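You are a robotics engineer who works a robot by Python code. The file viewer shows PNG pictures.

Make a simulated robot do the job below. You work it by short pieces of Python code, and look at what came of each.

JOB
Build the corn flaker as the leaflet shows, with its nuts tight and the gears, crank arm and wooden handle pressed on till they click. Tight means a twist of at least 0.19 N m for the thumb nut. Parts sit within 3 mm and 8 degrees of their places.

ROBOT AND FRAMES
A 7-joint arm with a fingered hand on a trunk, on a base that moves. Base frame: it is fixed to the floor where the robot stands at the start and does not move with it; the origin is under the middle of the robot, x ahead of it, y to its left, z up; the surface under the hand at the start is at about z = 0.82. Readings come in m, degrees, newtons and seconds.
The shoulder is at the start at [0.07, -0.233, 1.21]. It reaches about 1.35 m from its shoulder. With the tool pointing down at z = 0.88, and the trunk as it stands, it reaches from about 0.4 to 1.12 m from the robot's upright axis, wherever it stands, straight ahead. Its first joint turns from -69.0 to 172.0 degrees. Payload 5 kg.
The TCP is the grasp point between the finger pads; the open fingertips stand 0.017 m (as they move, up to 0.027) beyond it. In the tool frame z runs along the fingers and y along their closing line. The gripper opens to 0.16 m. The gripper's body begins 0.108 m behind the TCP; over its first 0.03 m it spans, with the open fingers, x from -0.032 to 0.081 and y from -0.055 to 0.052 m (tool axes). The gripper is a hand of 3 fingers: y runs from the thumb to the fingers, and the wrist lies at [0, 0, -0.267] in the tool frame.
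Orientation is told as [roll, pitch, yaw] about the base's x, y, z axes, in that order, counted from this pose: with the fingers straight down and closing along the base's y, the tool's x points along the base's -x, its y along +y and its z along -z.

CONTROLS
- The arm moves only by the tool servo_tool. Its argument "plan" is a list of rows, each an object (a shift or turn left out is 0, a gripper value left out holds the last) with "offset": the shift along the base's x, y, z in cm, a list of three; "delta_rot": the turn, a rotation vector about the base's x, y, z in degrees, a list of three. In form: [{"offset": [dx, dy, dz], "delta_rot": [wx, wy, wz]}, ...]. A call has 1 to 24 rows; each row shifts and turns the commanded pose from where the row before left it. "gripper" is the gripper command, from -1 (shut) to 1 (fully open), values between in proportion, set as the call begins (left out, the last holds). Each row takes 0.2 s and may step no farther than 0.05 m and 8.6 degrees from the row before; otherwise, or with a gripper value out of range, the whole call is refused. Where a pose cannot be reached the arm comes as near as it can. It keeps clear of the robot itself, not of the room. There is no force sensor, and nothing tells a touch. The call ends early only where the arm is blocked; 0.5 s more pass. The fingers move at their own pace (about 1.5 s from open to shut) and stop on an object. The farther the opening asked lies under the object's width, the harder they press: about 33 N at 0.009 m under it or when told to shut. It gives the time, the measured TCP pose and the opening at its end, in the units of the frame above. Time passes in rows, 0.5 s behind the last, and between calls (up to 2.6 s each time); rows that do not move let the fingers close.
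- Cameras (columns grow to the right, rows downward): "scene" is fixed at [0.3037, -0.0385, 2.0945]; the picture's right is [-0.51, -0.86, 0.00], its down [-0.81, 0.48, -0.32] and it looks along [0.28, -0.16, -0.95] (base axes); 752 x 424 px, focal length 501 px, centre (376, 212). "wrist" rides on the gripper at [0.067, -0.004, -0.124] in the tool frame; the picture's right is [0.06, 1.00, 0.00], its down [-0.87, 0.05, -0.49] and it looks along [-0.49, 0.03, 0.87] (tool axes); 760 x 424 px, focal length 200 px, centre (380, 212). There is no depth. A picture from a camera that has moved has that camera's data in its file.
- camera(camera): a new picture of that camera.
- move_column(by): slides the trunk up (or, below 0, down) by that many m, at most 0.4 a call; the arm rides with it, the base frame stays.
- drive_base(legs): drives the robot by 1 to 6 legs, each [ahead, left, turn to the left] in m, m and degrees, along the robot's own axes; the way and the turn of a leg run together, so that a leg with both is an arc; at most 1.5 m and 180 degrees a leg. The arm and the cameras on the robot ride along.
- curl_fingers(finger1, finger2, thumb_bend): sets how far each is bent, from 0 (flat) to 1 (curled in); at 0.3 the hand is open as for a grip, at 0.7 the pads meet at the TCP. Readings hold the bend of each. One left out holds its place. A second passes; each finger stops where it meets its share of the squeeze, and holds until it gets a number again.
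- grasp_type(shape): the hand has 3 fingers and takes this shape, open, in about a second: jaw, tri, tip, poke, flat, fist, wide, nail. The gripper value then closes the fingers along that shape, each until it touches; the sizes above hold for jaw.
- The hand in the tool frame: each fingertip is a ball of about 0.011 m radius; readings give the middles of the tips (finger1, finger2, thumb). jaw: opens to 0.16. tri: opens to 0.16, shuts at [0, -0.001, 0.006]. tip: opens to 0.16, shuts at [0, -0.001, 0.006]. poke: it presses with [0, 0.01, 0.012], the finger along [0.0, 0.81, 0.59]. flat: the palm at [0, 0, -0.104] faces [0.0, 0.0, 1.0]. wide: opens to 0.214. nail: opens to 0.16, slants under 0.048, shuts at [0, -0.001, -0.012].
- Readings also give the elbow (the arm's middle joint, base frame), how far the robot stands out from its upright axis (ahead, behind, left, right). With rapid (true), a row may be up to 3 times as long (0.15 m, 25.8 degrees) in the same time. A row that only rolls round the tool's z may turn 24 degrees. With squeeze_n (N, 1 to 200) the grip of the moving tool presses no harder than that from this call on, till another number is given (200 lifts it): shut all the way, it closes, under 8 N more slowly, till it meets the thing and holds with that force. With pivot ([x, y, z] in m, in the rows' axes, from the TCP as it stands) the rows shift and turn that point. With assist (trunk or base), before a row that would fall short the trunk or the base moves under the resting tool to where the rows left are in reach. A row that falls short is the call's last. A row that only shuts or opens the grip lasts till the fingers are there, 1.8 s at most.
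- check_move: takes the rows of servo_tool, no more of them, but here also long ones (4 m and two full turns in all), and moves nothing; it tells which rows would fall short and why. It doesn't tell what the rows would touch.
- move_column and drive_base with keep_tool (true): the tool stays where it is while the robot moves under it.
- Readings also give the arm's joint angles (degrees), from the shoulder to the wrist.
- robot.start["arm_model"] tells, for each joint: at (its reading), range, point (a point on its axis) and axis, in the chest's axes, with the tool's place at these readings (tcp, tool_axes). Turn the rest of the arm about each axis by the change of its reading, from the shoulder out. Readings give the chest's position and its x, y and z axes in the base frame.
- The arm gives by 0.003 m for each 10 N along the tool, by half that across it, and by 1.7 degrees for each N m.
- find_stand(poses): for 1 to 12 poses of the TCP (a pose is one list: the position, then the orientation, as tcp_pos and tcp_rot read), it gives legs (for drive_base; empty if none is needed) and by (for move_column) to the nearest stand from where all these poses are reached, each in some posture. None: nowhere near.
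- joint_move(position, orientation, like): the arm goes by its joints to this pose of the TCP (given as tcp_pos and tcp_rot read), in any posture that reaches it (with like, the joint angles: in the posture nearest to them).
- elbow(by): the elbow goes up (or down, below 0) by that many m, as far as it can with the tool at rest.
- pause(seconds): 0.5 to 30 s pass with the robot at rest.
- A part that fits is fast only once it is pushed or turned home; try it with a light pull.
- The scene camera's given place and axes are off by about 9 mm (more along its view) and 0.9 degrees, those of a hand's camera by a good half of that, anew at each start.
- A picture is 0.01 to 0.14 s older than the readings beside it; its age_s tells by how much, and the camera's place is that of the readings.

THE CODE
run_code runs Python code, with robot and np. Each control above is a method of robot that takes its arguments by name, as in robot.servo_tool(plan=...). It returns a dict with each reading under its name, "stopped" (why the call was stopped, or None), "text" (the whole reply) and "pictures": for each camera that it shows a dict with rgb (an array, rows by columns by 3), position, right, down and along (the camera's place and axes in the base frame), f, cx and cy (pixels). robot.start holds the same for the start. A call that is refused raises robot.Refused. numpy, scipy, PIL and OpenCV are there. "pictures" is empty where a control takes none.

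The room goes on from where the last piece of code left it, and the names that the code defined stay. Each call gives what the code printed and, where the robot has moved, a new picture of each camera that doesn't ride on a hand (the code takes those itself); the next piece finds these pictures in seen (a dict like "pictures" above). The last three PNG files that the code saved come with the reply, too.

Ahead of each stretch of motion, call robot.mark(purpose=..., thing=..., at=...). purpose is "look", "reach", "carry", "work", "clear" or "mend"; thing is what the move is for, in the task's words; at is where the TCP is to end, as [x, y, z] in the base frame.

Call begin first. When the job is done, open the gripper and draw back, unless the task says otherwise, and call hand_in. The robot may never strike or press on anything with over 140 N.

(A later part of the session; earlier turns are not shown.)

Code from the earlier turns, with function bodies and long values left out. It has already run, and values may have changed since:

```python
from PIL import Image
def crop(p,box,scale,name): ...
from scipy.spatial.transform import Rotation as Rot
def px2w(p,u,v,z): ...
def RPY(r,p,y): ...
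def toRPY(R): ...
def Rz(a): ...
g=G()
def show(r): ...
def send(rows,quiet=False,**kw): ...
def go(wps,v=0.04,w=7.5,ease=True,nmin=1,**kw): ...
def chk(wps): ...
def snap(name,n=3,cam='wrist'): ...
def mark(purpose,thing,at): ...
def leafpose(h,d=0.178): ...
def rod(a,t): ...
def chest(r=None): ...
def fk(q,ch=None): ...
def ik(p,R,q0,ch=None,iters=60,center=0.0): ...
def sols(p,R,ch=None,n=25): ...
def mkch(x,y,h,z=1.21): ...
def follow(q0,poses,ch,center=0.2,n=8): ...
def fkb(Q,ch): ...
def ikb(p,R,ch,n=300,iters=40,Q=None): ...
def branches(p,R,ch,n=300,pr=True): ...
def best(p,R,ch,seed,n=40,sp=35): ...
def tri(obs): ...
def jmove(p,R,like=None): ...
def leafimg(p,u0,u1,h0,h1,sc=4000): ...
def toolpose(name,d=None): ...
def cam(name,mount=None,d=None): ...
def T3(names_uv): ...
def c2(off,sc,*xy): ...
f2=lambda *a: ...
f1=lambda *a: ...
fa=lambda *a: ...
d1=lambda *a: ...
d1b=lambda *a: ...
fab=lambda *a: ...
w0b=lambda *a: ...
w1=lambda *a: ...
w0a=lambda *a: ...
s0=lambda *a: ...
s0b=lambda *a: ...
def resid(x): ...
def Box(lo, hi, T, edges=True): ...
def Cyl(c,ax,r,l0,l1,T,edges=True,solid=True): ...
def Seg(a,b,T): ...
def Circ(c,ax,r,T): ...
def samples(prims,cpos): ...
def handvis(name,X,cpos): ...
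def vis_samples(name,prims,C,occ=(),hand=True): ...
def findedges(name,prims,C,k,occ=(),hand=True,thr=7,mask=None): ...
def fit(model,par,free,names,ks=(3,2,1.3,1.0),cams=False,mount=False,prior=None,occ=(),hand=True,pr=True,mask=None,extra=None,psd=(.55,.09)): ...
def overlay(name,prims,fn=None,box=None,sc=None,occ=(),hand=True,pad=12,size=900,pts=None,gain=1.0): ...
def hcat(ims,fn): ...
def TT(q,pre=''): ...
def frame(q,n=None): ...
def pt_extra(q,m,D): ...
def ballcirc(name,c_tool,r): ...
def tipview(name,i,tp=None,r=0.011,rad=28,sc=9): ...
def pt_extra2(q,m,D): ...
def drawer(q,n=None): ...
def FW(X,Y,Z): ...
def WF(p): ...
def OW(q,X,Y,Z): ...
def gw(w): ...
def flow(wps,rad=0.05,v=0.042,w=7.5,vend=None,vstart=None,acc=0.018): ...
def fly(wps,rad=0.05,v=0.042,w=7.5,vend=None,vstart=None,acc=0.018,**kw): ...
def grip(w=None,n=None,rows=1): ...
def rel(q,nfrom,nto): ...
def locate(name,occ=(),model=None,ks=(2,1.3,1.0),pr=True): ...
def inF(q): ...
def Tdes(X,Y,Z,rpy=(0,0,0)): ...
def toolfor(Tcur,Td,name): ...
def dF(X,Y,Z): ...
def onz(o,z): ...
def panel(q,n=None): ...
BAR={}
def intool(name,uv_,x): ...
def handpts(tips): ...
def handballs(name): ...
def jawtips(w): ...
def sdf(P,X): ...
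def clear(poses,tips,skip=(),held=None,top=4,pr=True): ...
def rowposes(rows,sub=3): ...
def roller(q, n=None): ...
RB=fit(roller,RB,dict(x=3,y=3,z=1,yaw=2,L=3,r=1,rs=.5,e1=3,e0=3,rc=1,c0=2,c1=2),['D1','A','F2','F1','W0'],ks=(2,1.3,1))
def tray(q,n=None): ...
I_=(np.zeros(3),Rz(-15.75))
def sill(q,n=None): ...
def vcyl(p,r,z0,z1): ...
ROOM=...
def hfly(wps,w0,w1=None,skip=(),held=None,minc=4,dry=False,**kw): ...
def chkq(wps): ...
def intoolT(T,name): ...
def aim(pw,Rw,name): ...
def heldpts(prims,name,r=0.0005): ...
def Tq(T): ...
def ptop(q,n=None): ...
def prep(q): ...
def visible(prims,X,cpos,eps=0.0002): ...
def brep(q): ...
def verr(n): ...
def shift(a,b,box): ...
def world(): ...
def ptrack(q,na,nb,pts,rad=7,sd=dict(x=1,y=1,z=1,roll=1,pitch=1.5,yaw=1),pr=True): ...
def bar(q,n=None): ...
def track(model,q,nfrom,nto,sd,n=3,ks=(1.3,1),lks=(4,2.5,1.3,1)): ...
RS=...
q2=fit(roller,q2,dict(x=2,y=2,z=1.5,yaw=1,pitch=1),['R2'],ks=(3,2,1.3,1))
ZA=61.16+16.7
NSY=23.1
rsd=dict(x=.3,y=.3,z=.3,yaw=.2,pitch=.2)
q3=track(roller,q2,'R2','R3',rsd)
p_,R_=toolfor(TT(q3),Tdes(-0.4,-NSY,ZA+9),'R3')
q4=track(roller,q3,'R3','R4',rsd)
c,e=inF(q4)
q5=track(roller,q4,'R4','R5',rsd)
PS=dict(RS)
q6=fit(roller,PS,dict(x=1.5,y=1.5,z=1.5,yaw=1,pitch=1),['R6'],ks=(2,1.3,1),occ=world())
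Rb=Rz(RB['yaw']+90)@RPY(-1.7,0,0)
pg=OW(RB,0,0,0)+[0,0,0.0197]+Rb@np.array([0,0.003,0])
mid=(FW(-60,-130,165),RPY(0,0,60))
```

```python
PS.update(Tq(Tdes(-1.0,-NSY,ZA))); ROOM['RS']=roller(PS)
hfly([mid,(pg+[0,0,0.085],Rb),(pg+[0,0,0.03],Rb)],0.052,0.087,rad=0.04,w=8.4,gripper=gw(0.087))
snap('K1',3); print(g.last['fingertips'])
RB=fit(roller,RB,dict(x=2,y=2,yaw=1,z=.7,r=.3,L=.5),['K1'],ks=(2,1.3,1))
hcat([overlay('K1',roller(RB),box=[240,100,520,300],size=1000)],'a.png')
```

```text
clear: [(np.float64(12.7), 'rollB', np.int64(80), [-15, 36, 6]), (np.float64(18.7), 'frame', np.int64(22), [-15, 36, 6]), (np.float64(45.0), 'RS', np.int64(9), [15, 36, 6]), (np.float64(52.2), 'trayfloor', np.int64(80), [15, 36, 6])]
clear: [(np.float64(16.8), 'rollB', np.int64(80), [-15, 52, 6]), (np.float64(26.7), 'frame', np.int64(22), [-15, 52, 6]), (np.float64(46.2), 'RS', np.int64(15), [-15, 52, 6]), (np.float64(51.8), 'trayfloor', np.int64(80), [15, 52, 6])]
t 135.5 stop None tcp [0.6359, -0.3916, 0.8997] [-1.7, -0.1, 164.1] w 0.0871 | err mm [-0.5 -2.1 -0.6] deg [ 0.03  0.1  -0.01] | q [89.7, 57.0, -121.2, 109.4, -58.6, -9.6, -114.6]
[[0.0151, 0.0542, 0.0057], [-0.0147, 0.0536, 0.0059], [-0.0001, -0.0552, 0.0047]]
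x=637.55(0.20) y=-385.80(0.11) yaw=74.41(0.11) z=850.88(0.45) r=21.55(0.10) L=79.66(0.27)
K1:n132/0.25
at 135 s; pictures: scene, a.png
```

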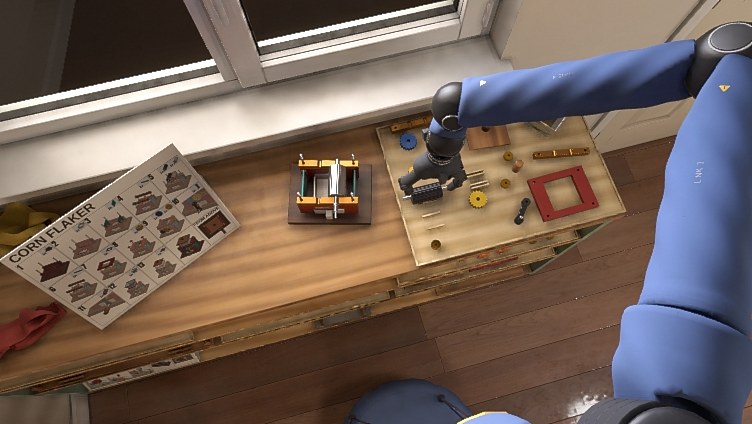

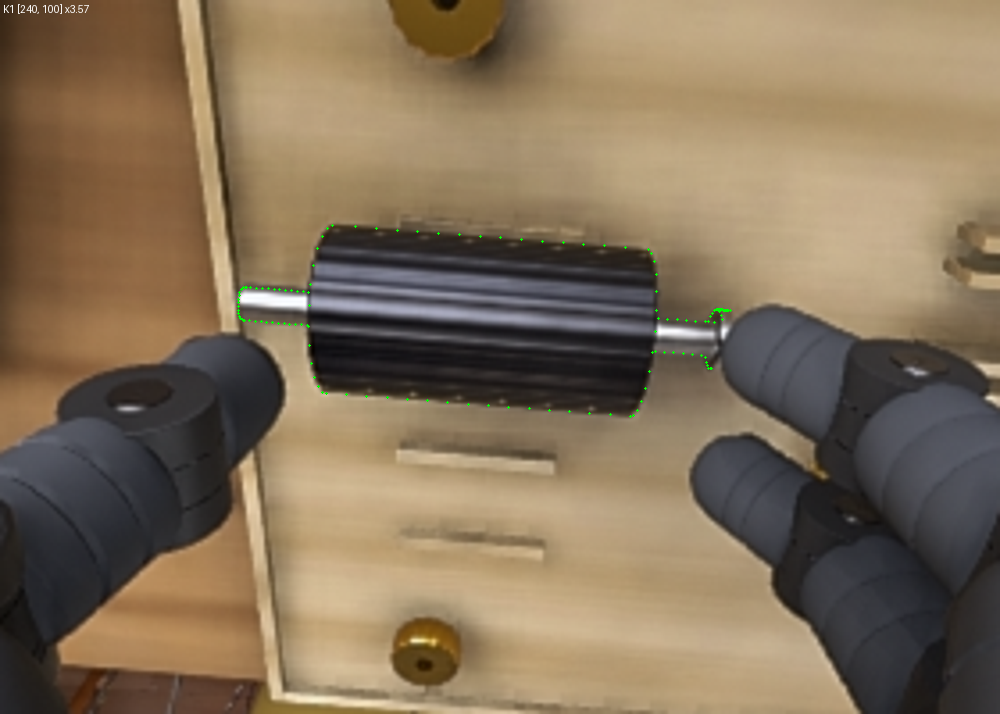

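```python
RB.update(z=850.7,L=79.3)
pg=OW(RB,0,0,0)+[0,0,0.0197]+Rb@np.array([0,0.0006,0]); a=aim(pg,Rb,'K1')
go([a],v=0.008)
snap('K2',3); q=fit(roller,RB,dict(x=2,y=2,yaw=1,z=1),['K2'],ks=(2,1.3,1))
t,R=toolpose('K2'); print('balls in roller frame',[(TT(q)[1].T@(t+R@np.array(tp)-TT(q)[0])*1000).round(1) for tp in jawtips(0.087)])
hcat([overlay('K2',roller(q),box=[260,130,500,280],size=900)],'a.png')
```

```text
t 136.7 stop None tcp [0.6364, -0.3855, 0.8696] [-1.7, -0.1, 164.1] w 0.0871 | err mm [-0.7 -1.2 -0.7] deg [0.08 0.23 0.05] | q [86.9, 55.5, -121.2, 107.4, -56.3, -10.8, -115.2]
x=637.26(0.12) y=-386.49(0.10) yaw=73.90(0.15) z=850.98(0.23)
K2:n66/0.23
balls in roller frame [array([-50.9, -15.2,  11.2]), array([-51.1,  14.8,  11.3]), array([58.5,  0.3, 15.8])]
at 137 s; pictures: scene, a.png
```

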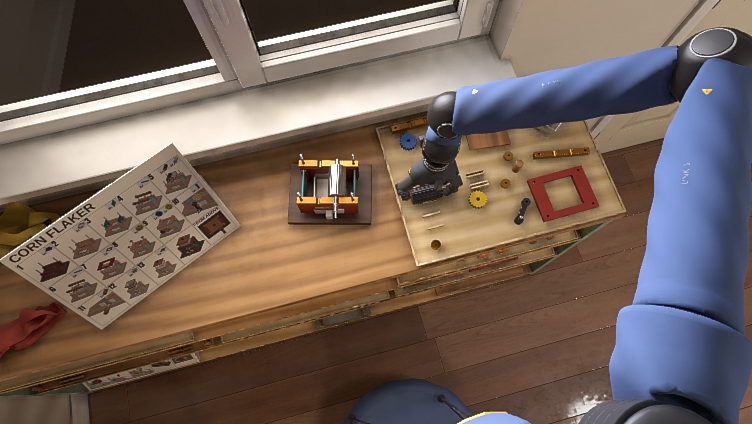

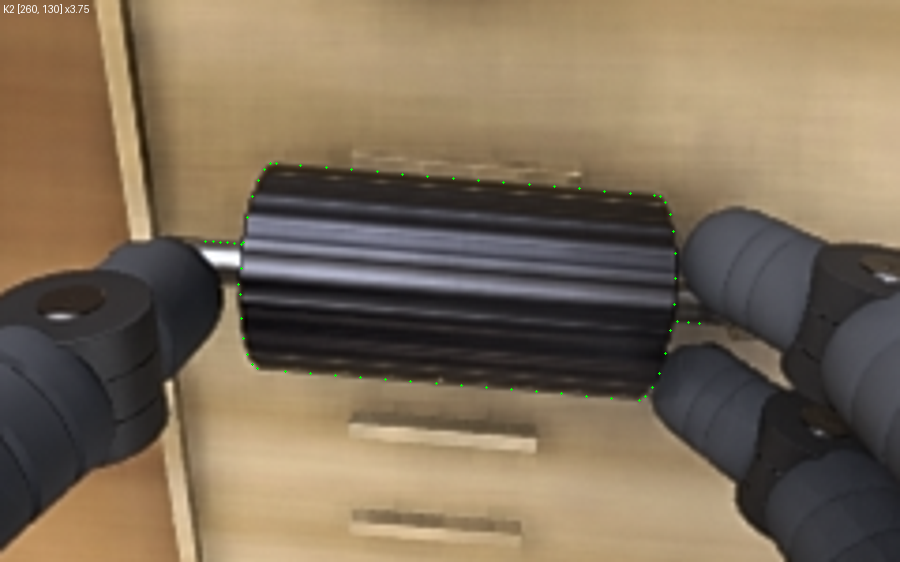

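```python
grip(n=28)
mark('carry','black roller',FW(0,23,97))
go([(g.p+[0,0,0.022],None)],v=0.008)
snap('K3',3); q3=rel(q,'K2','K3'); q3.update(roll=0)
q3=fit(roller,q3,dict(x=2,y=2,z=1.5,yaw=1,pitch=1),['K3'],ks=(3,2,1.3,1)); print((intoolT(TT(q),'K2')[0]*1000).round(1),(intoolT(TT(q3),'K3')[0]*1000).round(1))
hcat([overlay('K3',roller(q3),box=[260,130,500,280],size=900)],'a.png')
```

```text
t 137.7 stop None tcp [0.6362, -0.3839, 0.8684] [-2.0, 0.0, 164.1] w 0.0809 | err mm [-0.9  0.4 -1.9] deg [0.34 0.05 0.05] | q [86.8, 55.5, -121.2, 107.5, -56.1, -10.8, -115.3]
tips [[15.0, 49.5, 5.5], [-14.5, 50.1, 6.1], [0.0, -53.3, 4.9]] [0.5, 0.5, 0.49]
t 138.8 stop None tcp [0.6365, -0.3827, 0.891] [-2.0, 0.0, 164.2] w 0.0809 | err mm [-0.6  1.6 -1.3] deg [0.34 0.05 0.15] | q [88.4, 56.3, -120.5, 109.1, -58.2, -10.3, -114.3]
x=636.85(0.14) y=-385.16(0.14) z=873.29(0.28) yaw=74.01(0.33) pitch=0.03(0.62)
K3:n54/0.20
[ 0.   1.3 18.8] [ 0.3  2.1 18.6]
at 139 s; pictures: scene, a.png
```

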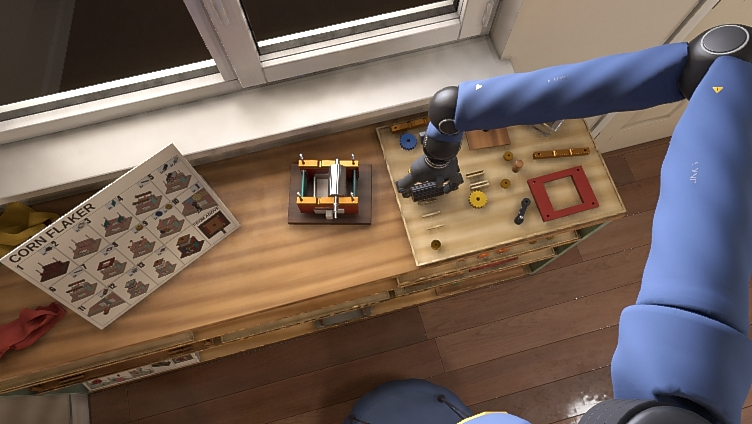

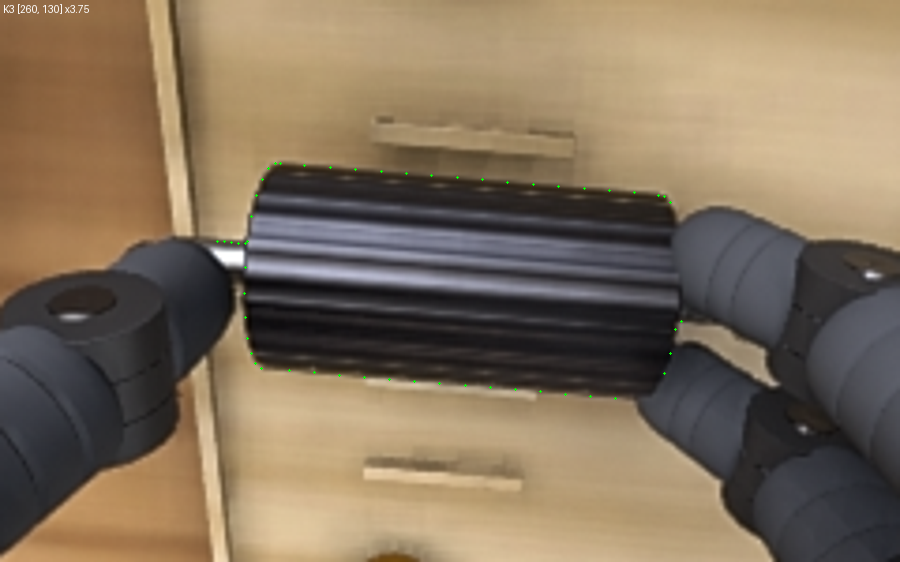

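```python
snap('K3b',4); print(g.last['fingertips'],g.last['bend'],g.last['grip_width'])
hcat([Image.fromarray(np.clip((g.pics[n]['rgb'][175:245,290:345]/255.)**0.6*300,0,255).astype(np.uint8)).resize((550,700),Image.BICUBIC) for n in ('K2','K3','K3b')],'a.png')
hcat([Image.fromarray(np.clip((g.pics[n]['rgb'][b[1]:b[3],b[0]:b[2]]/255.)**0.6*300,0,255).astype(np.uint8)).resize(((b[2]-b[0])*11,(b[3]-b[1])*11),Image.BICUBIC) for n,b in (('F2',(220,72,270,120)),('F1',(175,90,230,140)),('K1',(300,160,340,212)))],'b.png')
```

```text
[[0.015, 0.0495, 0.0055], [-0.0145, 0.0501, 0.0061], [0.0, -0.0533, 0.0049]] [0.5, 0.5, 0.49] 0.0809
at 139 s; pictures: a.png, b.png
```

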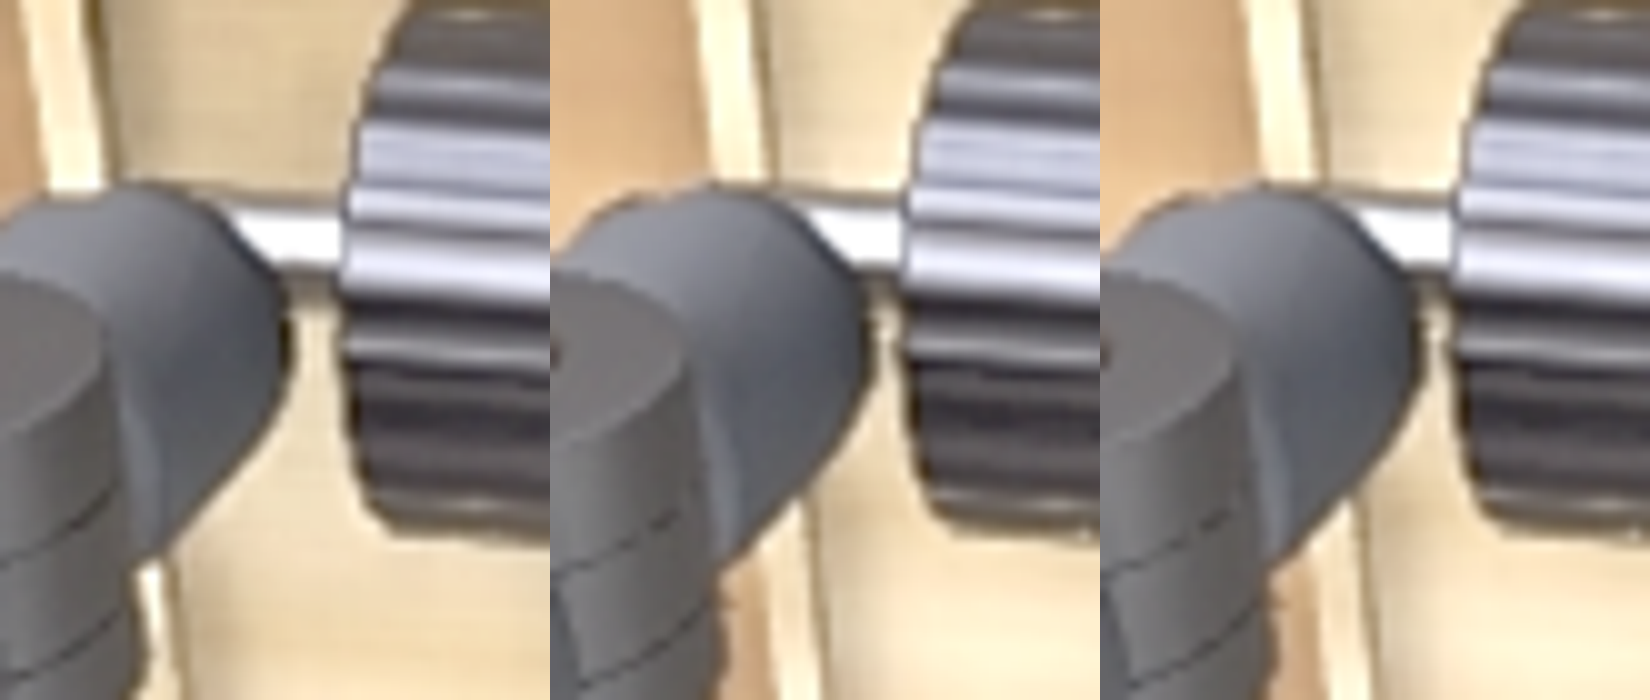

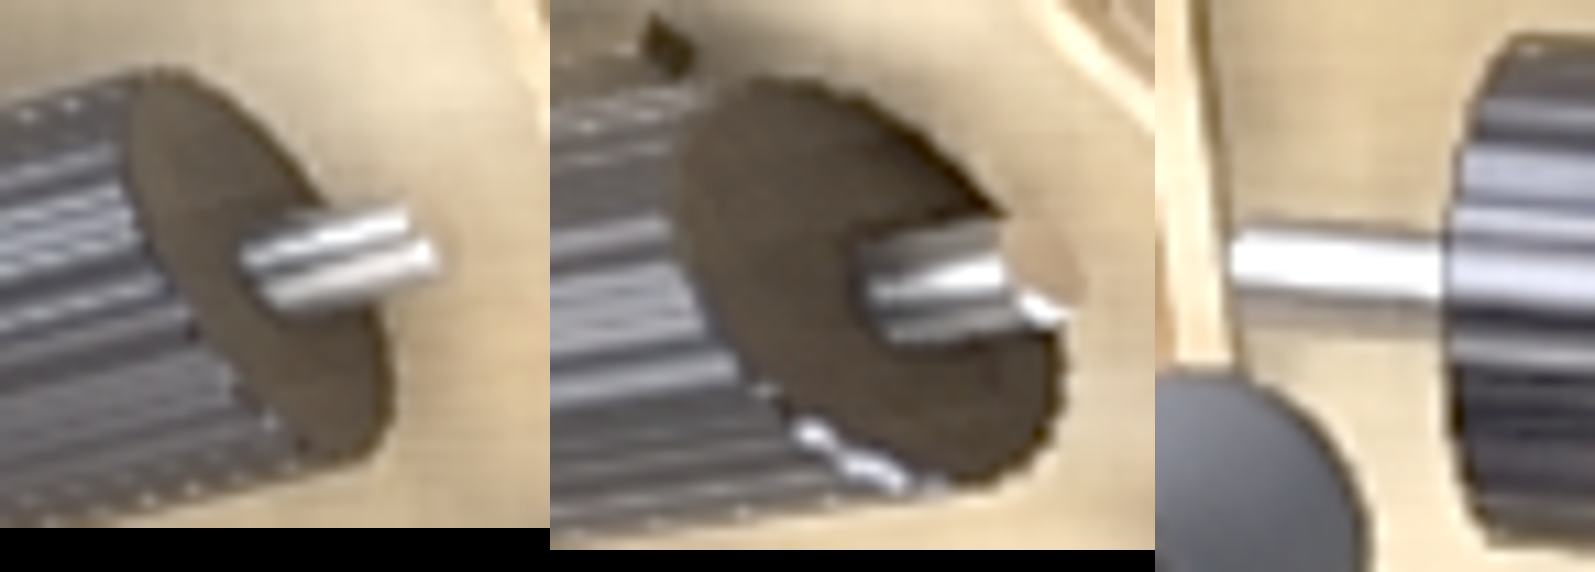

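```python
grip(n=200,rows=3)
snap('K3c',3)
for b in ([335,180,365,225],[400,180,430,225],[300,192,322,215]): print(shift(g.pics['K3b']['rgb'],g.pics['K3c']['rgb'],b))
hcat([overlay('K3c',roller(rel(q3,'K3','K3c')),box=[260,130,500,280],size=1100,gain=1.5)],'a.png')
```

```text
t 139.5 stop None tcp [0.6365, -0.3829, 0.8906] [-2.0, -0.1, 164.2] w 0.0806 | err mm [-0.6  1.4 -1.7] deg [0.37 0.15 0.15] | q [88.4, 56.3, -120.5, 109.1, -58.3, -10.3, -114.3]
tips [[15.0, 49.5, 5.5], [-14.5, 50.1, 6.1], [0.0, -53.3, 4.9]] [0.5, 0.5, 0.49]
(0.999, array([-0.142,  0.004], dtype=float32))
(0.997, array([-0.202,  0.019], dtype=float32))
(0.998, array([-0.071, -0.011], dtype=float32))
at 140 s; pictures: scene, a.png
```

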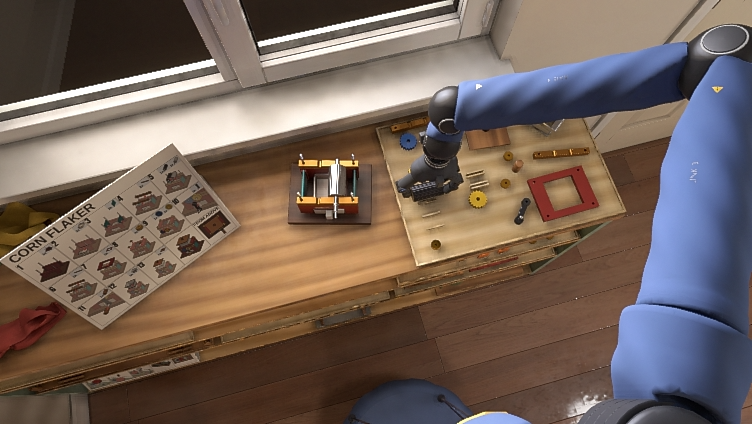

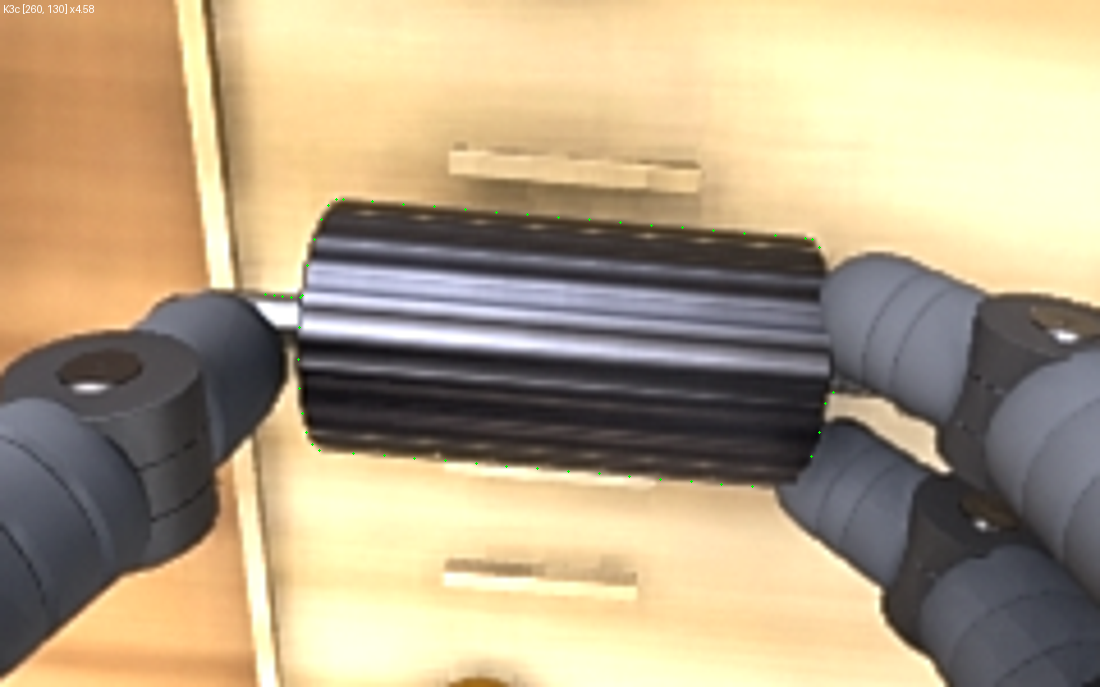

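```python
del ROOM['rollB']; q3=rel(q3,'K3','K3c'); q3.update(roll=0)
q3=fit(roller,q3,dict(x=.5,y=.5,z=.5,yaw=.3,pitch=.2),['K3c'],ks=(1.3,1))
p_,R_=toolfor(TT(q3),Tdes(-1.2,NSY+0.8,ZA+27),'K3c'); print(toRPY(R_))
hfly([(g.p+[0.0,0.01,0.10],Rz(-10)@g.R),(p_+dF(-40,-90,66),Rz(35)@R_),(p_+dF(0,0,60),R_),(p_,R_)],g.last['fingertips'],held=heldpts(roller(q3),'K3c'),rad=[0.05,0.05,0.025,0],v=0.032,acc=0.01,minc=3)
q4=track(roller,q3,'K3c','K4',rsd); print(inF(q4),verr('K4'),(intoolT(TT(q4),'K4')[0]*1000).round(1))
hcat([overlay('K4',roller(q4)+world(),box=[220,0,540,300],size=1000)],'a.png')
```

```text
x=636.73(0.12) y=-385.37(0.12) z=872.94(0.23) yaw=73.99(0.16) pitch=0.07(0.19)
K3c:n54/0.20
[-1.75261368  0.14679404 58.91430825]
clear: [(np.float64(6.1), 'LF', np.int64(59), [0, 43, 39]), (np.float64(6.6), 'LB', np.int64(59), [0, -37, 41]), (np.float64(10.6), 'RS', np.int64(59), [20, -37, 29]), (np.float64(11.9), 'frame', np.int64(58), [-14, 52, 1])]
t 143.9 stop None tcp [0.7814, -0.1525, 0.9629] [-1.7, 0.2, 59.0] w 0.0805 | err mm [-2.7 -1.6 -3.2] deg [-0.02  0.07  0.09] | q [89.8, 30.4, -111.0, 95.2, -69.5, -4.0, 5.5]
(array([ -2.73,  20.7 , 103.07]), array([-0.26,  0.29,  0.09])) (array([-2.  , -2.64, -2.72]), array([-0.03,  0.07,  0.14])) [ 0.4  2.  18.4]
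at 144 s; pictures: scene, a.png
```

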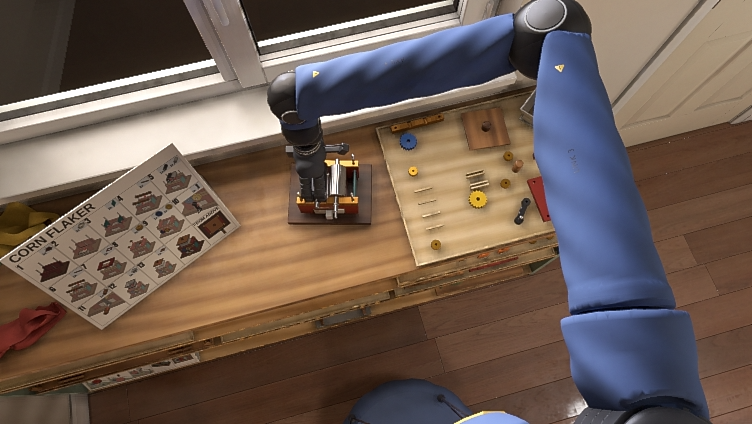

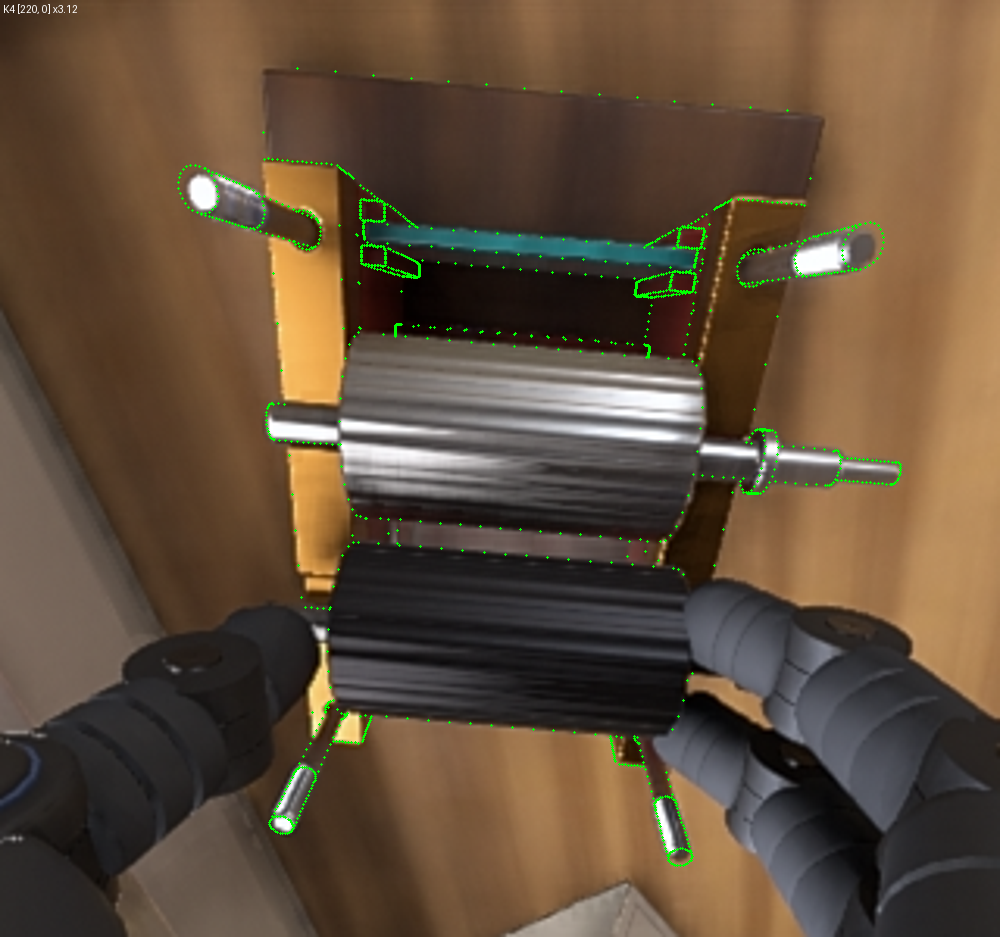

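```python
p_,R_=toolfor(TT(q4),Tdes(-1.4,NSY-0.3,ZA+9),'K4')
go([(p_+[0,0,0.015],R_),(p_,R_)],v=0.004)
q5=track(roller,q4,'K4','K5',rsd); print(inF(q5),verr('K5'),(intoolT(TT(q5),'K5')[0]*1000).round(1))
c,e=inF(q5); assert -2.4<c[0]<0.5 and abs(c[1]-NSY)<1.8 and abs(e[1])<1
go([(g.p+dF((-1-c[0])*0.6,(NSY-c[1])*0.7,-3),None),(g.p+dF((-1-c[0])*0.6,(NSY-c[1])*0.7,ZA-c[2]-0.5),None)],v=0.004)
q6=track(roller,q5,'K5','K6',rsd); print(inF(q6),verr('K6'),(intoolT(TT(q6),'K6')[0]*1000).round(1))
hcat([overlay('K6',roller(q6)+world(),box=[220,60,540,300],size=1000)],'a.png')
```

```text
t 145.4 stop None tcp [0.7857, -0.1499, 0.9485] [-2.0, 0.1, 59.0] w 0.0805 | err mm [-0.5 -0.1 -1.4] deg [-0.16  0.15  0.17] | q [88.8, 29.8, -111.3, 94.1, -68.7, -5.1, 5.0]
(array([-0.43, 24.74, 87.72]), array([-0.22, -0.09,  0.07])) (array([-1.13, -0.67, -1.77]), array([-0.27,  0.09,  0.23])) [ 0.4  1.9 18.5]
t 146.2 stop None tcp [0.784, -0.1501, 0.9407] [-2.0, 0.1, 58.9] w 0.0807 | err mm [-1.3  0.5  1.2] deg [-0.16  0.15  0.07] | q [88.2, 29.8, -111.4, 93.8, -68.2, -5.4, 4.7]
(array([-1.15, 23.16, 79.88]), array([-0.1 , -0.08,  0.12])) (array([-1.48, -1.23,  0.79]), array([-0.17,  0.04,  0.24])) [ 0.3  1.9 18.6]
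at 146 s; pictures: scene, a.png
```

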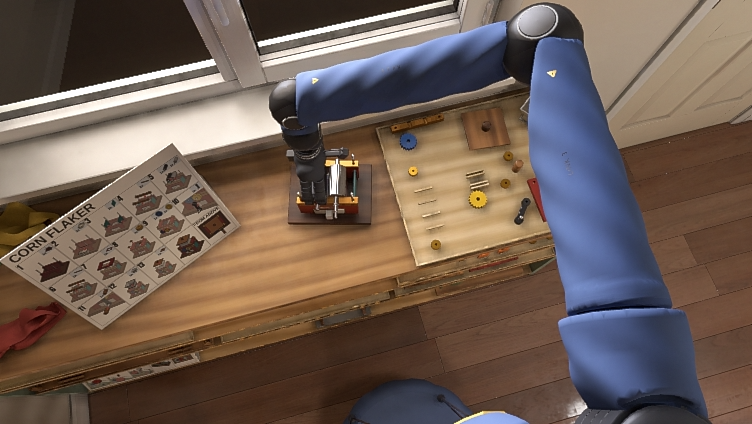

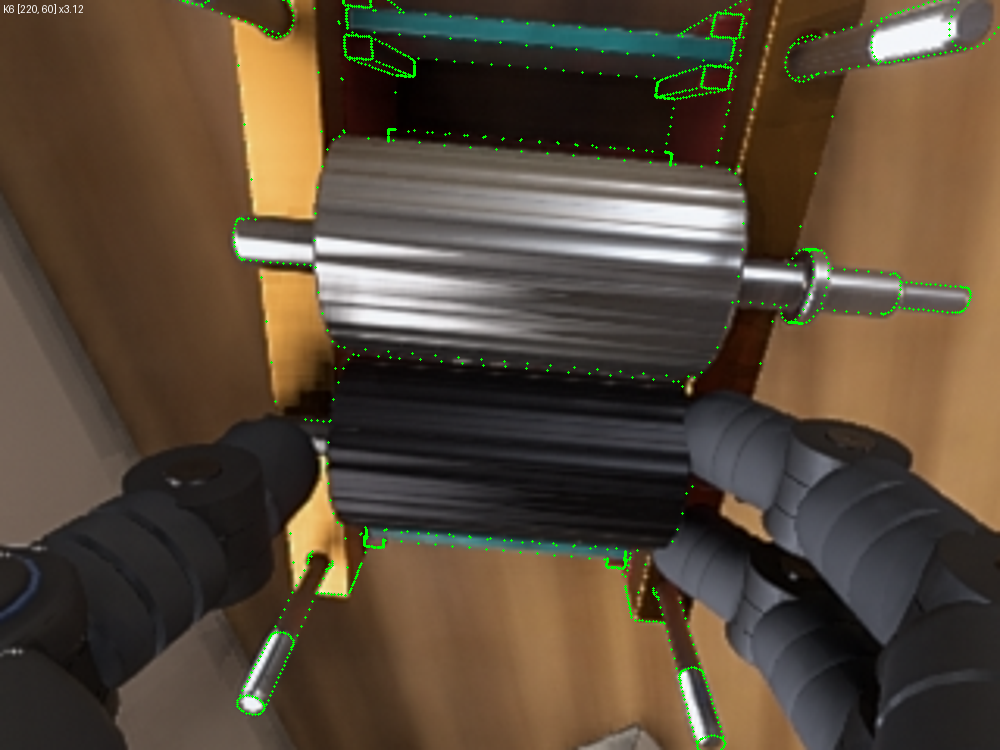

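```python
mark('clear','black roller',g.p+[0,0,0.08])
send([{'offset':[0,0,0]}],gripper=gw(0.09),quiet=True)
PB=dict(RB); PB.update(Tq(Tdes(-1.1,NSY,ZA))); ROOM['RB']=roller(PB)
hfly([(FW(0,23,150),None),(FW(-25,-10,185),RPY(0,0,40))],0.09,skip=['RB','LF','LB'],minc=3,rad=0.03)
snap('K7',3); locate('K7',model=world(),occ=ROOM['RB'],ks=(4,2.5,1.3,1),pr=False)
q7=fit(roller,PB,dict(x=1.5,y=1.5,z=1.5,yaw=1,pitch=1),['K7'],ks=(2,1.3,1),occ=world()); print(inF(q7))
g.placed=['LB','LF','RS','RB']
hcat([overlay('K7',world(),box=[250,30,520,280],size=900)],'a.png')
r=robot.grasp_type(shape='tip'); g.last=r; print(r['text'])
p=snap('T1',2); crop(np.clip(p['rgb']*1.5,0,255).astype(np.uint8),(100,130,700,424),2,'b.png')
```

```text
clear: [(np.float64(8.2), 'RS', np.int64(0), [15, 53, 6]), (np.float64(10.8), 'frame', np.int64(0), [-15, 53, 6]), (np.float64(33.9), 'pL', np.int64(0), [-15, 53, 6]), (np.float64(47.8), 'sill', np.int64(0), [0, -65, -36])]
t 149.0 stop None tcp [0.7443, -0.1664, 1.0275] [0.0, -0.2, 39.9] w 0.0912 | err mm [-0.3  0.2  0.7] deg [ 0.13 -0.15 -0.1 ] | q [93.9, 34.6, -110.3, 102.9, -71.6, -1.3, 27.8]
x=780.13(0.22) y=-152.64(0.23) z=925.48(0.55) yaw=-31.66(0.25) pitch=0.15(0.46)
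K7:n189/0.39
(array([-1.8 , 20.33, 83.68]), array([ 0.  ,  0.15, -0.51]))
clock: 149.9
tcp_pos: [0.7443, -0.1662, 1.0273]
tcp_rot: [0.1, -0.1, 39.9]
grip_width: 0.1596
shape: tip
bend: [0.3, 0.3, 0.31]
fingertips: [[0.0147, 0.0899, 0.0066], [-0.0154, 0.0901, 0.0076], [0.0004, -0.0898, 0.0048]]
joint angles: [93.9, 34.5, -110.3, 102.9, -71.6, -1.2, 27.7]
elbow: [0.5549, -0.523, 1.5235]
trunk travel left (down, up): [-0.897, 0.043]
robot x, y, heading: [-0.0018, 0.0006, -0.1]
stands out: [0.821, 0.28, 0.28, 0.62]
chest position: [0.0069, -0.0053, 1.5061]
chest axes: [[1.0, 0.0, -0.005], [0.0, 1.0, 0.0037], [0.005, -0.0037, 1.0]]
at 150 s; pictures: scene, a.png, b.png
```

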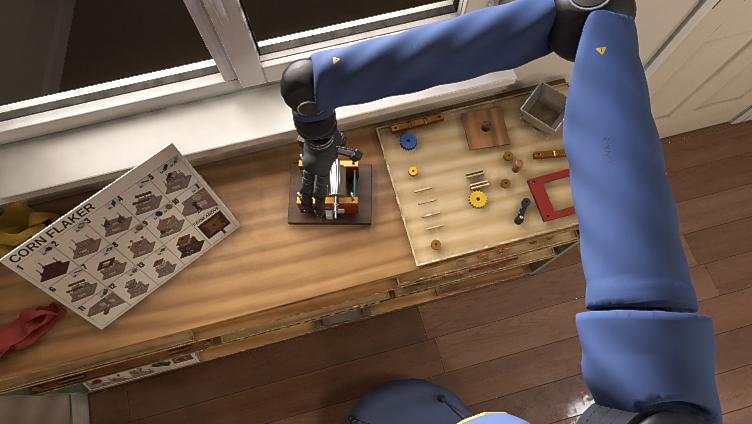

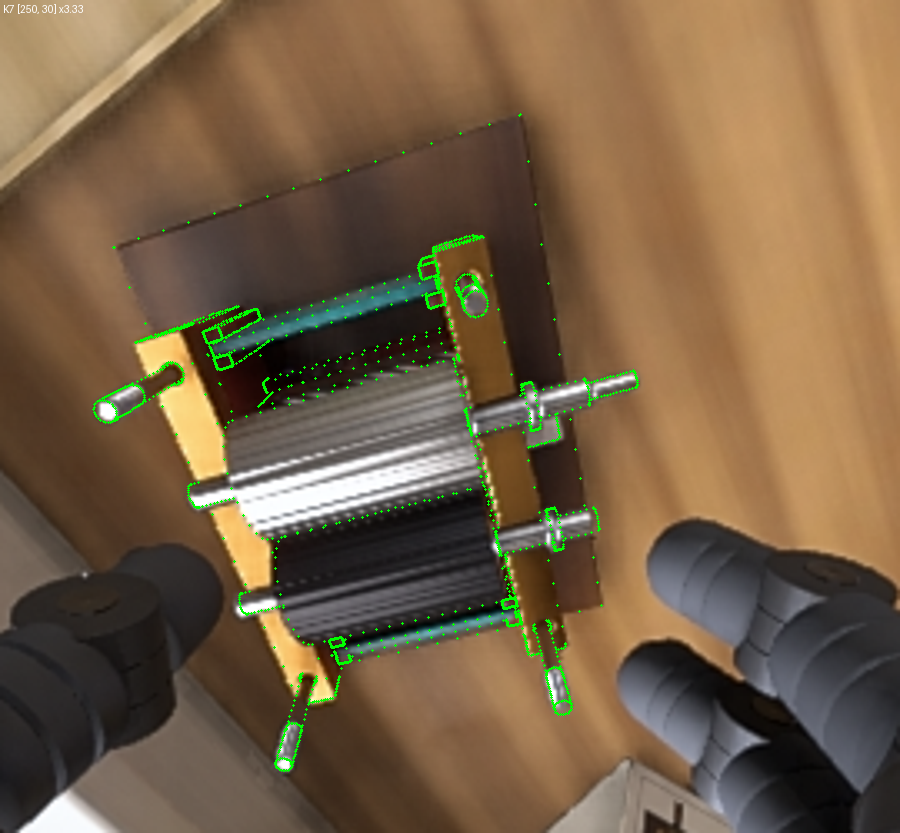

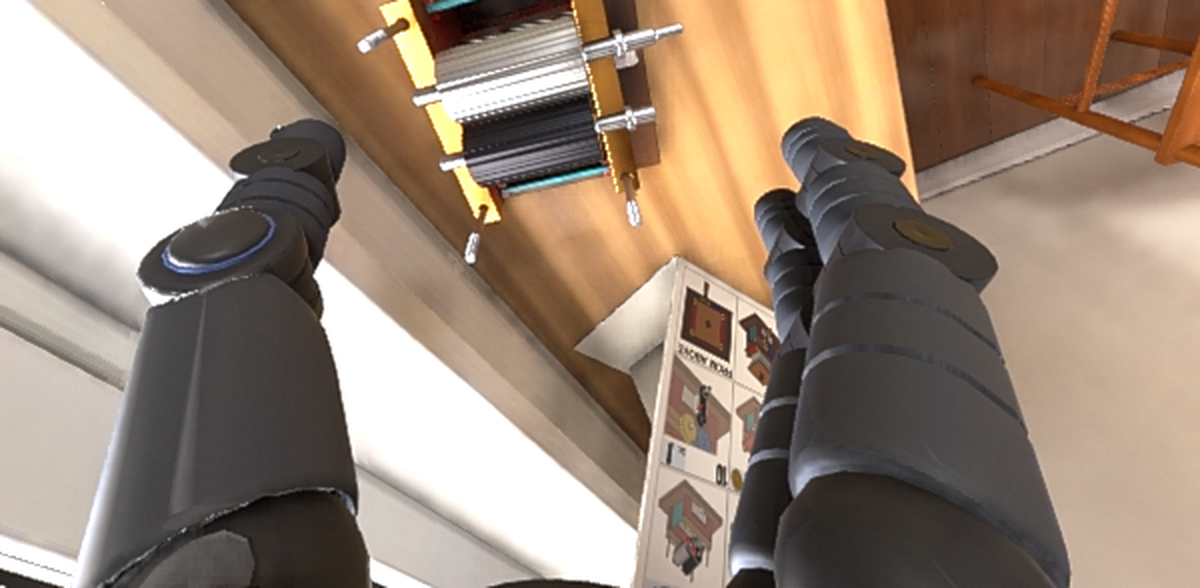

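```python
def marg(p,R,ch=None,n=60):
    m,q=best(p,R,ch or chest(),[90,35,-120,95,-50,-20,60],n=n,sp=30)
    if q is None: return 'none'
    return '%.0f %s'%(m,q.round(0))
print('B pick'); 
for th in (45,55): print(th,marg(OW(BAR['B'],0,0,8),RPY(0,-th,BAR['B']['yaw']-90)))
print('D pick')
for yw in (-90,90): print(yw,marg(OW(BAR['D'],0,0,8),RPY(0,-55,BAR['D']['yaw']+yw)))
print('worktop')
for P_ in ([0.60,-0.10],[0.66,0.02]):
    for yw in (-16,29,74,119,164,-61): print(P_,yw,marg(P_+[0.84],RPY(0,-55,yw)))
print('frame')
for X in (-50,50):
    for yw in (-31,149): print(X,yw,marg(FW(X,0,90),RPY(0,35,yw)))
```

```text
B pick
45 47 [ 28.  58. -57.  97. -14. -48.   2.]
55 47 [ 49.  61. -94.  97.  13. -48.   3.]
D pick
-90 42 [  33.   85. -100.  102.   34.  -36.    6.]
90 none
worktop
[0.6, -0.1] -16 16 [  64.   27. -128.  116.   -3.  -99.   47.]
[0.6, -0.1] 29 26 [  51.   49. -119.  118.   38.  -41.  -35.]
[0.6, -0.1] 74 37 [ 37.  57. -79. 107. -19.   3. -49.]
[0.6, -0.1] 119 37 [  68.   42. -110.   88.  -39.   38.  -72.]
[0.6, -0.1] 164 13 [  80.   14. -134.   67.  -65.   59. -117.]
[0.6, -0.1] -61 none
[0.66, 0.02] -16 16 [  57.   20. -115.  106.    1.  -99.   32.]
[0.66, 0.02] 29 32 [  53.   37. -114.  112.   31.  -49.  -29.]
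[0.66, 0.02] 74 42 [ 39.  44. -77. 102. -23.  -3. -46.]
[0.66, 0.02] 119 42 [  66.   31. -104.   79.  -42.   37.  -68.]
[0.66, 0.02] 164 8 [  76.   -3. -139.   45.  -75.   72. -127.]
[0.66, 0.02] -61 none
frame
-50 -31 23 [  89.   26. -124.   76.  -61.   41.   82.]
-50 149 13 [  94.   14. -134.  110.  -71.  -38.  -49.]
50 -31 16 [  88.   19. -130.   56.  -68.   53.   66.]
50 149 20 [ 25.  26. -46. 105.  27. -95. 138.]
at 150 s; pictures: none, as the robot has not moved
```

```python
C=cam('S0')
for uv_ in [(20,143),(236,92),(268,84),(440,45)]: print(uv_,(px2w(C,*uv_,0.978)@I_[1]).round(3))
for uv_ in [(20,183),(236,132),(420,91)]: print('front',uv_,(px2w(C,*uv_,0.978)@I_[1]).round(3))
C=cam('A')
for uv_ in [(330,285),(440,303),(150,277)]: print('A',uv_,(px2w(C,*uv_,0.978)@I_[1]).round(3))
for uv_ in [(330,242),(440,247),(150,229)]: print('A front',uv_,(px2w(C,*uv_,0.978)@I_[1]).round(3))
BAR['B'].update(L=152,W=15.7,H=16.7,hr=3.5,z=838.2); BAR['D'].update(L=152,W=15.7,H=16.7,hr=3.5,z=838.0)
qb=fit(bar,BAR['B'],dict(x=2,y=2,yaw=1),['D1','D2','B1','B2','F2'],ks=(2,1.3,1),occ=bar(BAR['A']))
tips0=np.array([[0.015,0.090,0.0065],[-0.015,0.090,0.0065],[0,-0.090,0.005]])
def endpose(c,axis_yaw,lean,tips=tips0,k=0):
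    """tool pose with the line thumb->finger k along the level axis through c; lean about that line (negative: camera side low)"""
    d=tips[k]-tips[2]; d/=np.linalg.norm(d); m=(tips[k]+tips[2])/2
    ax=np.cross(d,[0,1,0]); Q=Rot.from_rotvec(ax/np.linalg.norm(ax)*np.arcsin(np.linalg.norm(ax))).as_matrix()
    R=RPY(0,lean,axis_yaw-90)@Q
    return np.array(c)-R@m,R
cB=OW(qb,0,0,0); cB[2]=0.8418
PBk=endpose(cB,qb['yaw'],-52); print(PBk[0],toRPY(PBk[1]),[(PBk[0]+PBk[1]@t_).round(4) for t_ in tips0])
clear([PBk],tips0,top=8)
hB=(PBk[0]-PBk[1][:,2]*0.035+[0,0,0.005],PBk[1])
hfly([(FW(-40,-170,190),RPY(0,-25,5)),(PBk[0]-PBk[1][:,2]*0.12+[0,0,0.02],PBk[1]),hB],tips0,dry=True)
```

```text
(20, 143) [1.062 0.756 0.978]
(236, 92) [1.066 0.216 0.978]
(268, 84) [1.068 0.132 0.978]
(440, 45) [ 1.066 -0.33   0.978]
front (20, 183) [0.953 0.761 0.978]
front (236, 132) [0.953 0.236 0.978]
front (420, 91) [ 0.947 -0.239  0.978]
A (330, 285) [ 1.061 -0.028  0.978]
A (440, 303) [1.114 0.226 0.978]
A (150, 277) [ 1.07  -0.404  0.978]
A front (330, 242) [ 0.923 -0.018  0.978]
A front (440, 247) [0.917 0.171 0.978]
A front (150, 229) [ 0.919 -0.31   0.978]
x=829.03(0.09) y=-481.71(0.09) yaw=75.20(0.10)
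D1:n130/0.23 D2:n71/0.23 B1:n71/0.13 B2:n75/0.22 F2:n81/0.21
[ 0.828927   -0.48237871  0.85122644] [  6.54032522 -51.72773207 -22.50184292] [array([ 0.8521, -0.3944,  0.8418]), array([ 0.8693, -0.4015,  0.8654]), array([ 0.806 , -0.569 ,  0.8418])]
clear: [(np.float64(0.8), 'trayfloor', np.int64(0), [15, 90, 6]), (np.float64(1.0), 'barB', np.int64(0), [15, 87, -5]), (np.float64(3.7), 'rim', np.int64(0), [0, -90, 5]), (np.float64(5.6), 'table', np.int64(0), [15, 90, 6]), (np.float64(12.6), 'blue', np.int64(0), [15, 80, -30]), (np.float64(13.4), 'wall', np.int64(0), [-15, 90, 6]), (np.float64(27.4), 'lid', np.int64(0), [0, -90, 5]), (np.float64(28.8), 'nut1', np.int64(0), [72, 6, -120])]
clear: [(np.float64(22.4), 'barB', np.int64(44), [15, 90, 6]), (np.float64(25.4), 'blue', np.int64(44), [15, 90, 6]), (np.float64(27.3), 'trayfloor', np.int64(44), [0, -90, 5]), (np.float64(27.9), 'sill', np.int64(38), [-15, 90, 6])]
not moved; rows 15
at 150 s; pictures: scene
```

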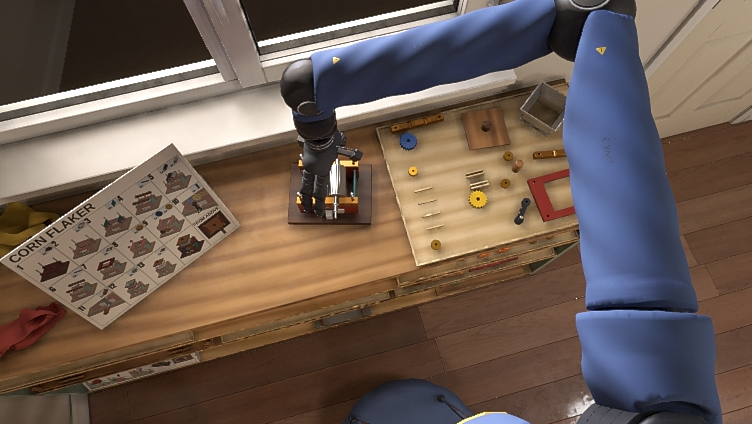

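```python
ROOM['wall']=[Box([965,-2000,0],[1100,2000,978],I_),Box([1055,-2000,0],[1200,2000,2000],I_),Box([965,-2000,0],[1100,-465,2000],I_)]
mark('reach','upper bearing bar',PBk[0])
hfly([(FW(-40,-170,190),RPY(0,-25,5)),(PBk[0]-PBk[1][:,2]*0.12+[0,0,0.02],PBk[1]),hB],tips0)
snap('U1',3); print(g.last['fingertips'])
q=fit(bar,qb,dict(x=1,y=1,z=1,yaw=.5),['U1'],ks=(2,1.3,1))
hcat([overlay('U1',bar(q),box=[220,130,540,280],size=1400,gain=1.4)],'a.png')
```

```text
clear: [(np.float64(22.4), 'barB', np.int64(44), [15, 90, 6]), (np.float64(25.4), 'blue', np.int64(44), [15, 90, 6]), (np.float64(27.3), 'trayfloor', np.int64(44), [0, -90, 5]), (np.float64(27.9), 'sill', np.int64(38), [-15, 90, 6])]
t 153.4 stop None tcp [0.8012, -0.4758, 0.8756] [6.5, -51.6, -22.4] w 0.1592 | err mm [-1.  -0.2 -2.2] deg [0.03 0.13 0.07] | q [70.5, 62.4, -118.6, 105.0, 6.2, -52.1, 22.7]
[[0.0154, 0.0902, 0.0058], [-0.0151, 0.09, 0.0061], [0.0001, -0.0935, 0.0039]]
x=827.99(0.24) y=-481.69(0.19) z=837.44(0.10) yaw=74.79(0.31)
U1:n113/0.20
at 153 s; pictures: scene, a.png
```

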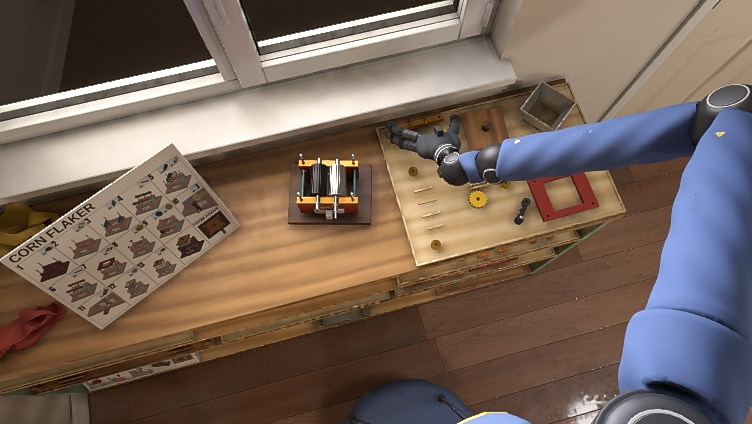

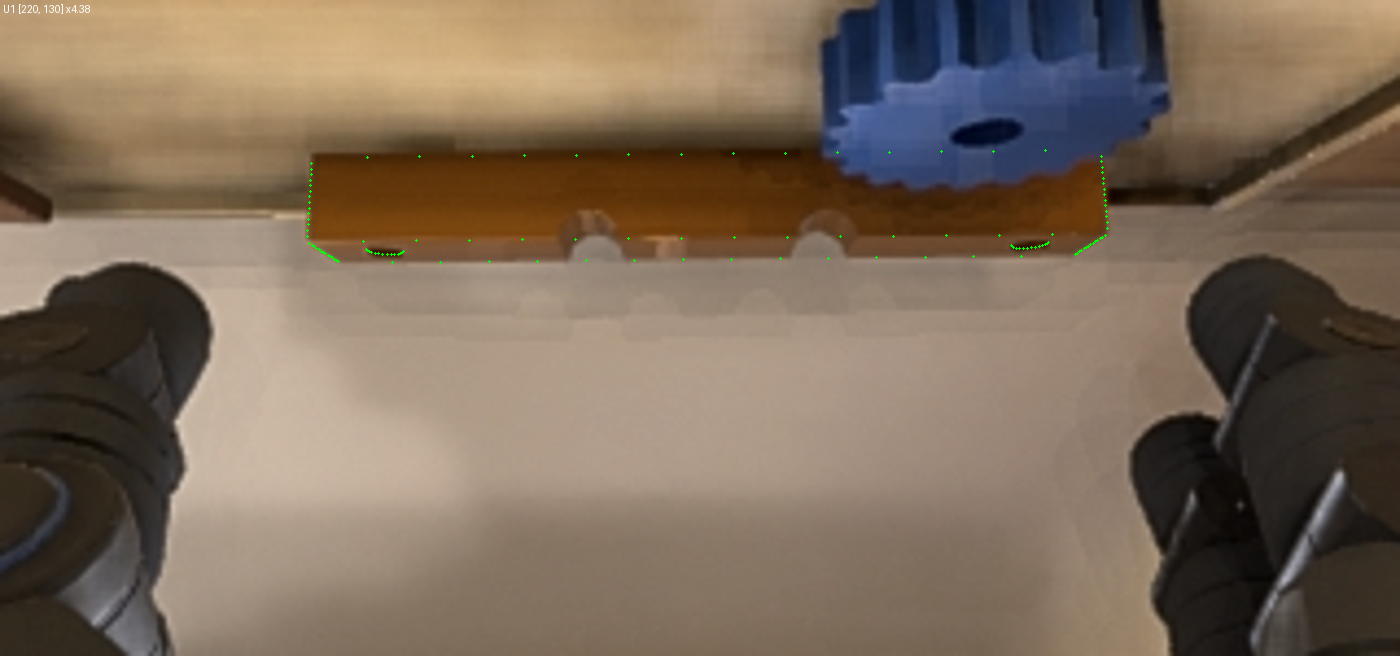

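```python
tips0=np.array([[0.015,0.0903,0.006],[-0.015,0.0903,0.006],[0,-0.0922,0.0047]])
q.update(x=(q['x']+qb['x'])/2,yaw=75.1); cB=OW(q,0,0,3.8)
PBk=endpose(cB,q['yaw'],-52,tips0); a=aim(*PBk,'U1')
go([(a[0]-a[1][:,2]*0.008+[0,0,0.004],a[1]),a],v=[0.009,0.005])
snap('U2',3); q2=fit(bar,q,dict(x=1,y=1,z=1,yaw=.5),['U2'],ks=(2,1.3,1))
def ballsin(q,name,tips):
    t,R=toolpose(name); return [(TT(q)[1].T@(t+R@np.array(tp)-TT(q)[0])*1000).round(1).tolist() for tp in tips]
print(ballsin(q2,'U2',tips0))
hcat([overlay('U2',bar(q2),box=[220,150,540,280],size=1400,gain=1.4)],'a.png')
```

```text
t 155.3 stop None tcp [0.8292, -0.4798, 0.8514] [6.5, -51.6, -22.4] w 0.1592 | err mm [-1.1  1.1 -1. ] deg [0.11 0.19 0.27] | q [68.8, 59.6, -117.5, 99.6, 5.7, -49.5, 23.9]
x=827.94(0.16) y=-480.78(0.21) z=838.23(0.07) yaw=75.00(0.33)
U2:n105/0.21
[[92.1, -0.2, 3.9], [89.7, -18.7, 27.5], [-91.0, -1.4, 3.8]]
at 155 s; pictures: scene, a.png
```

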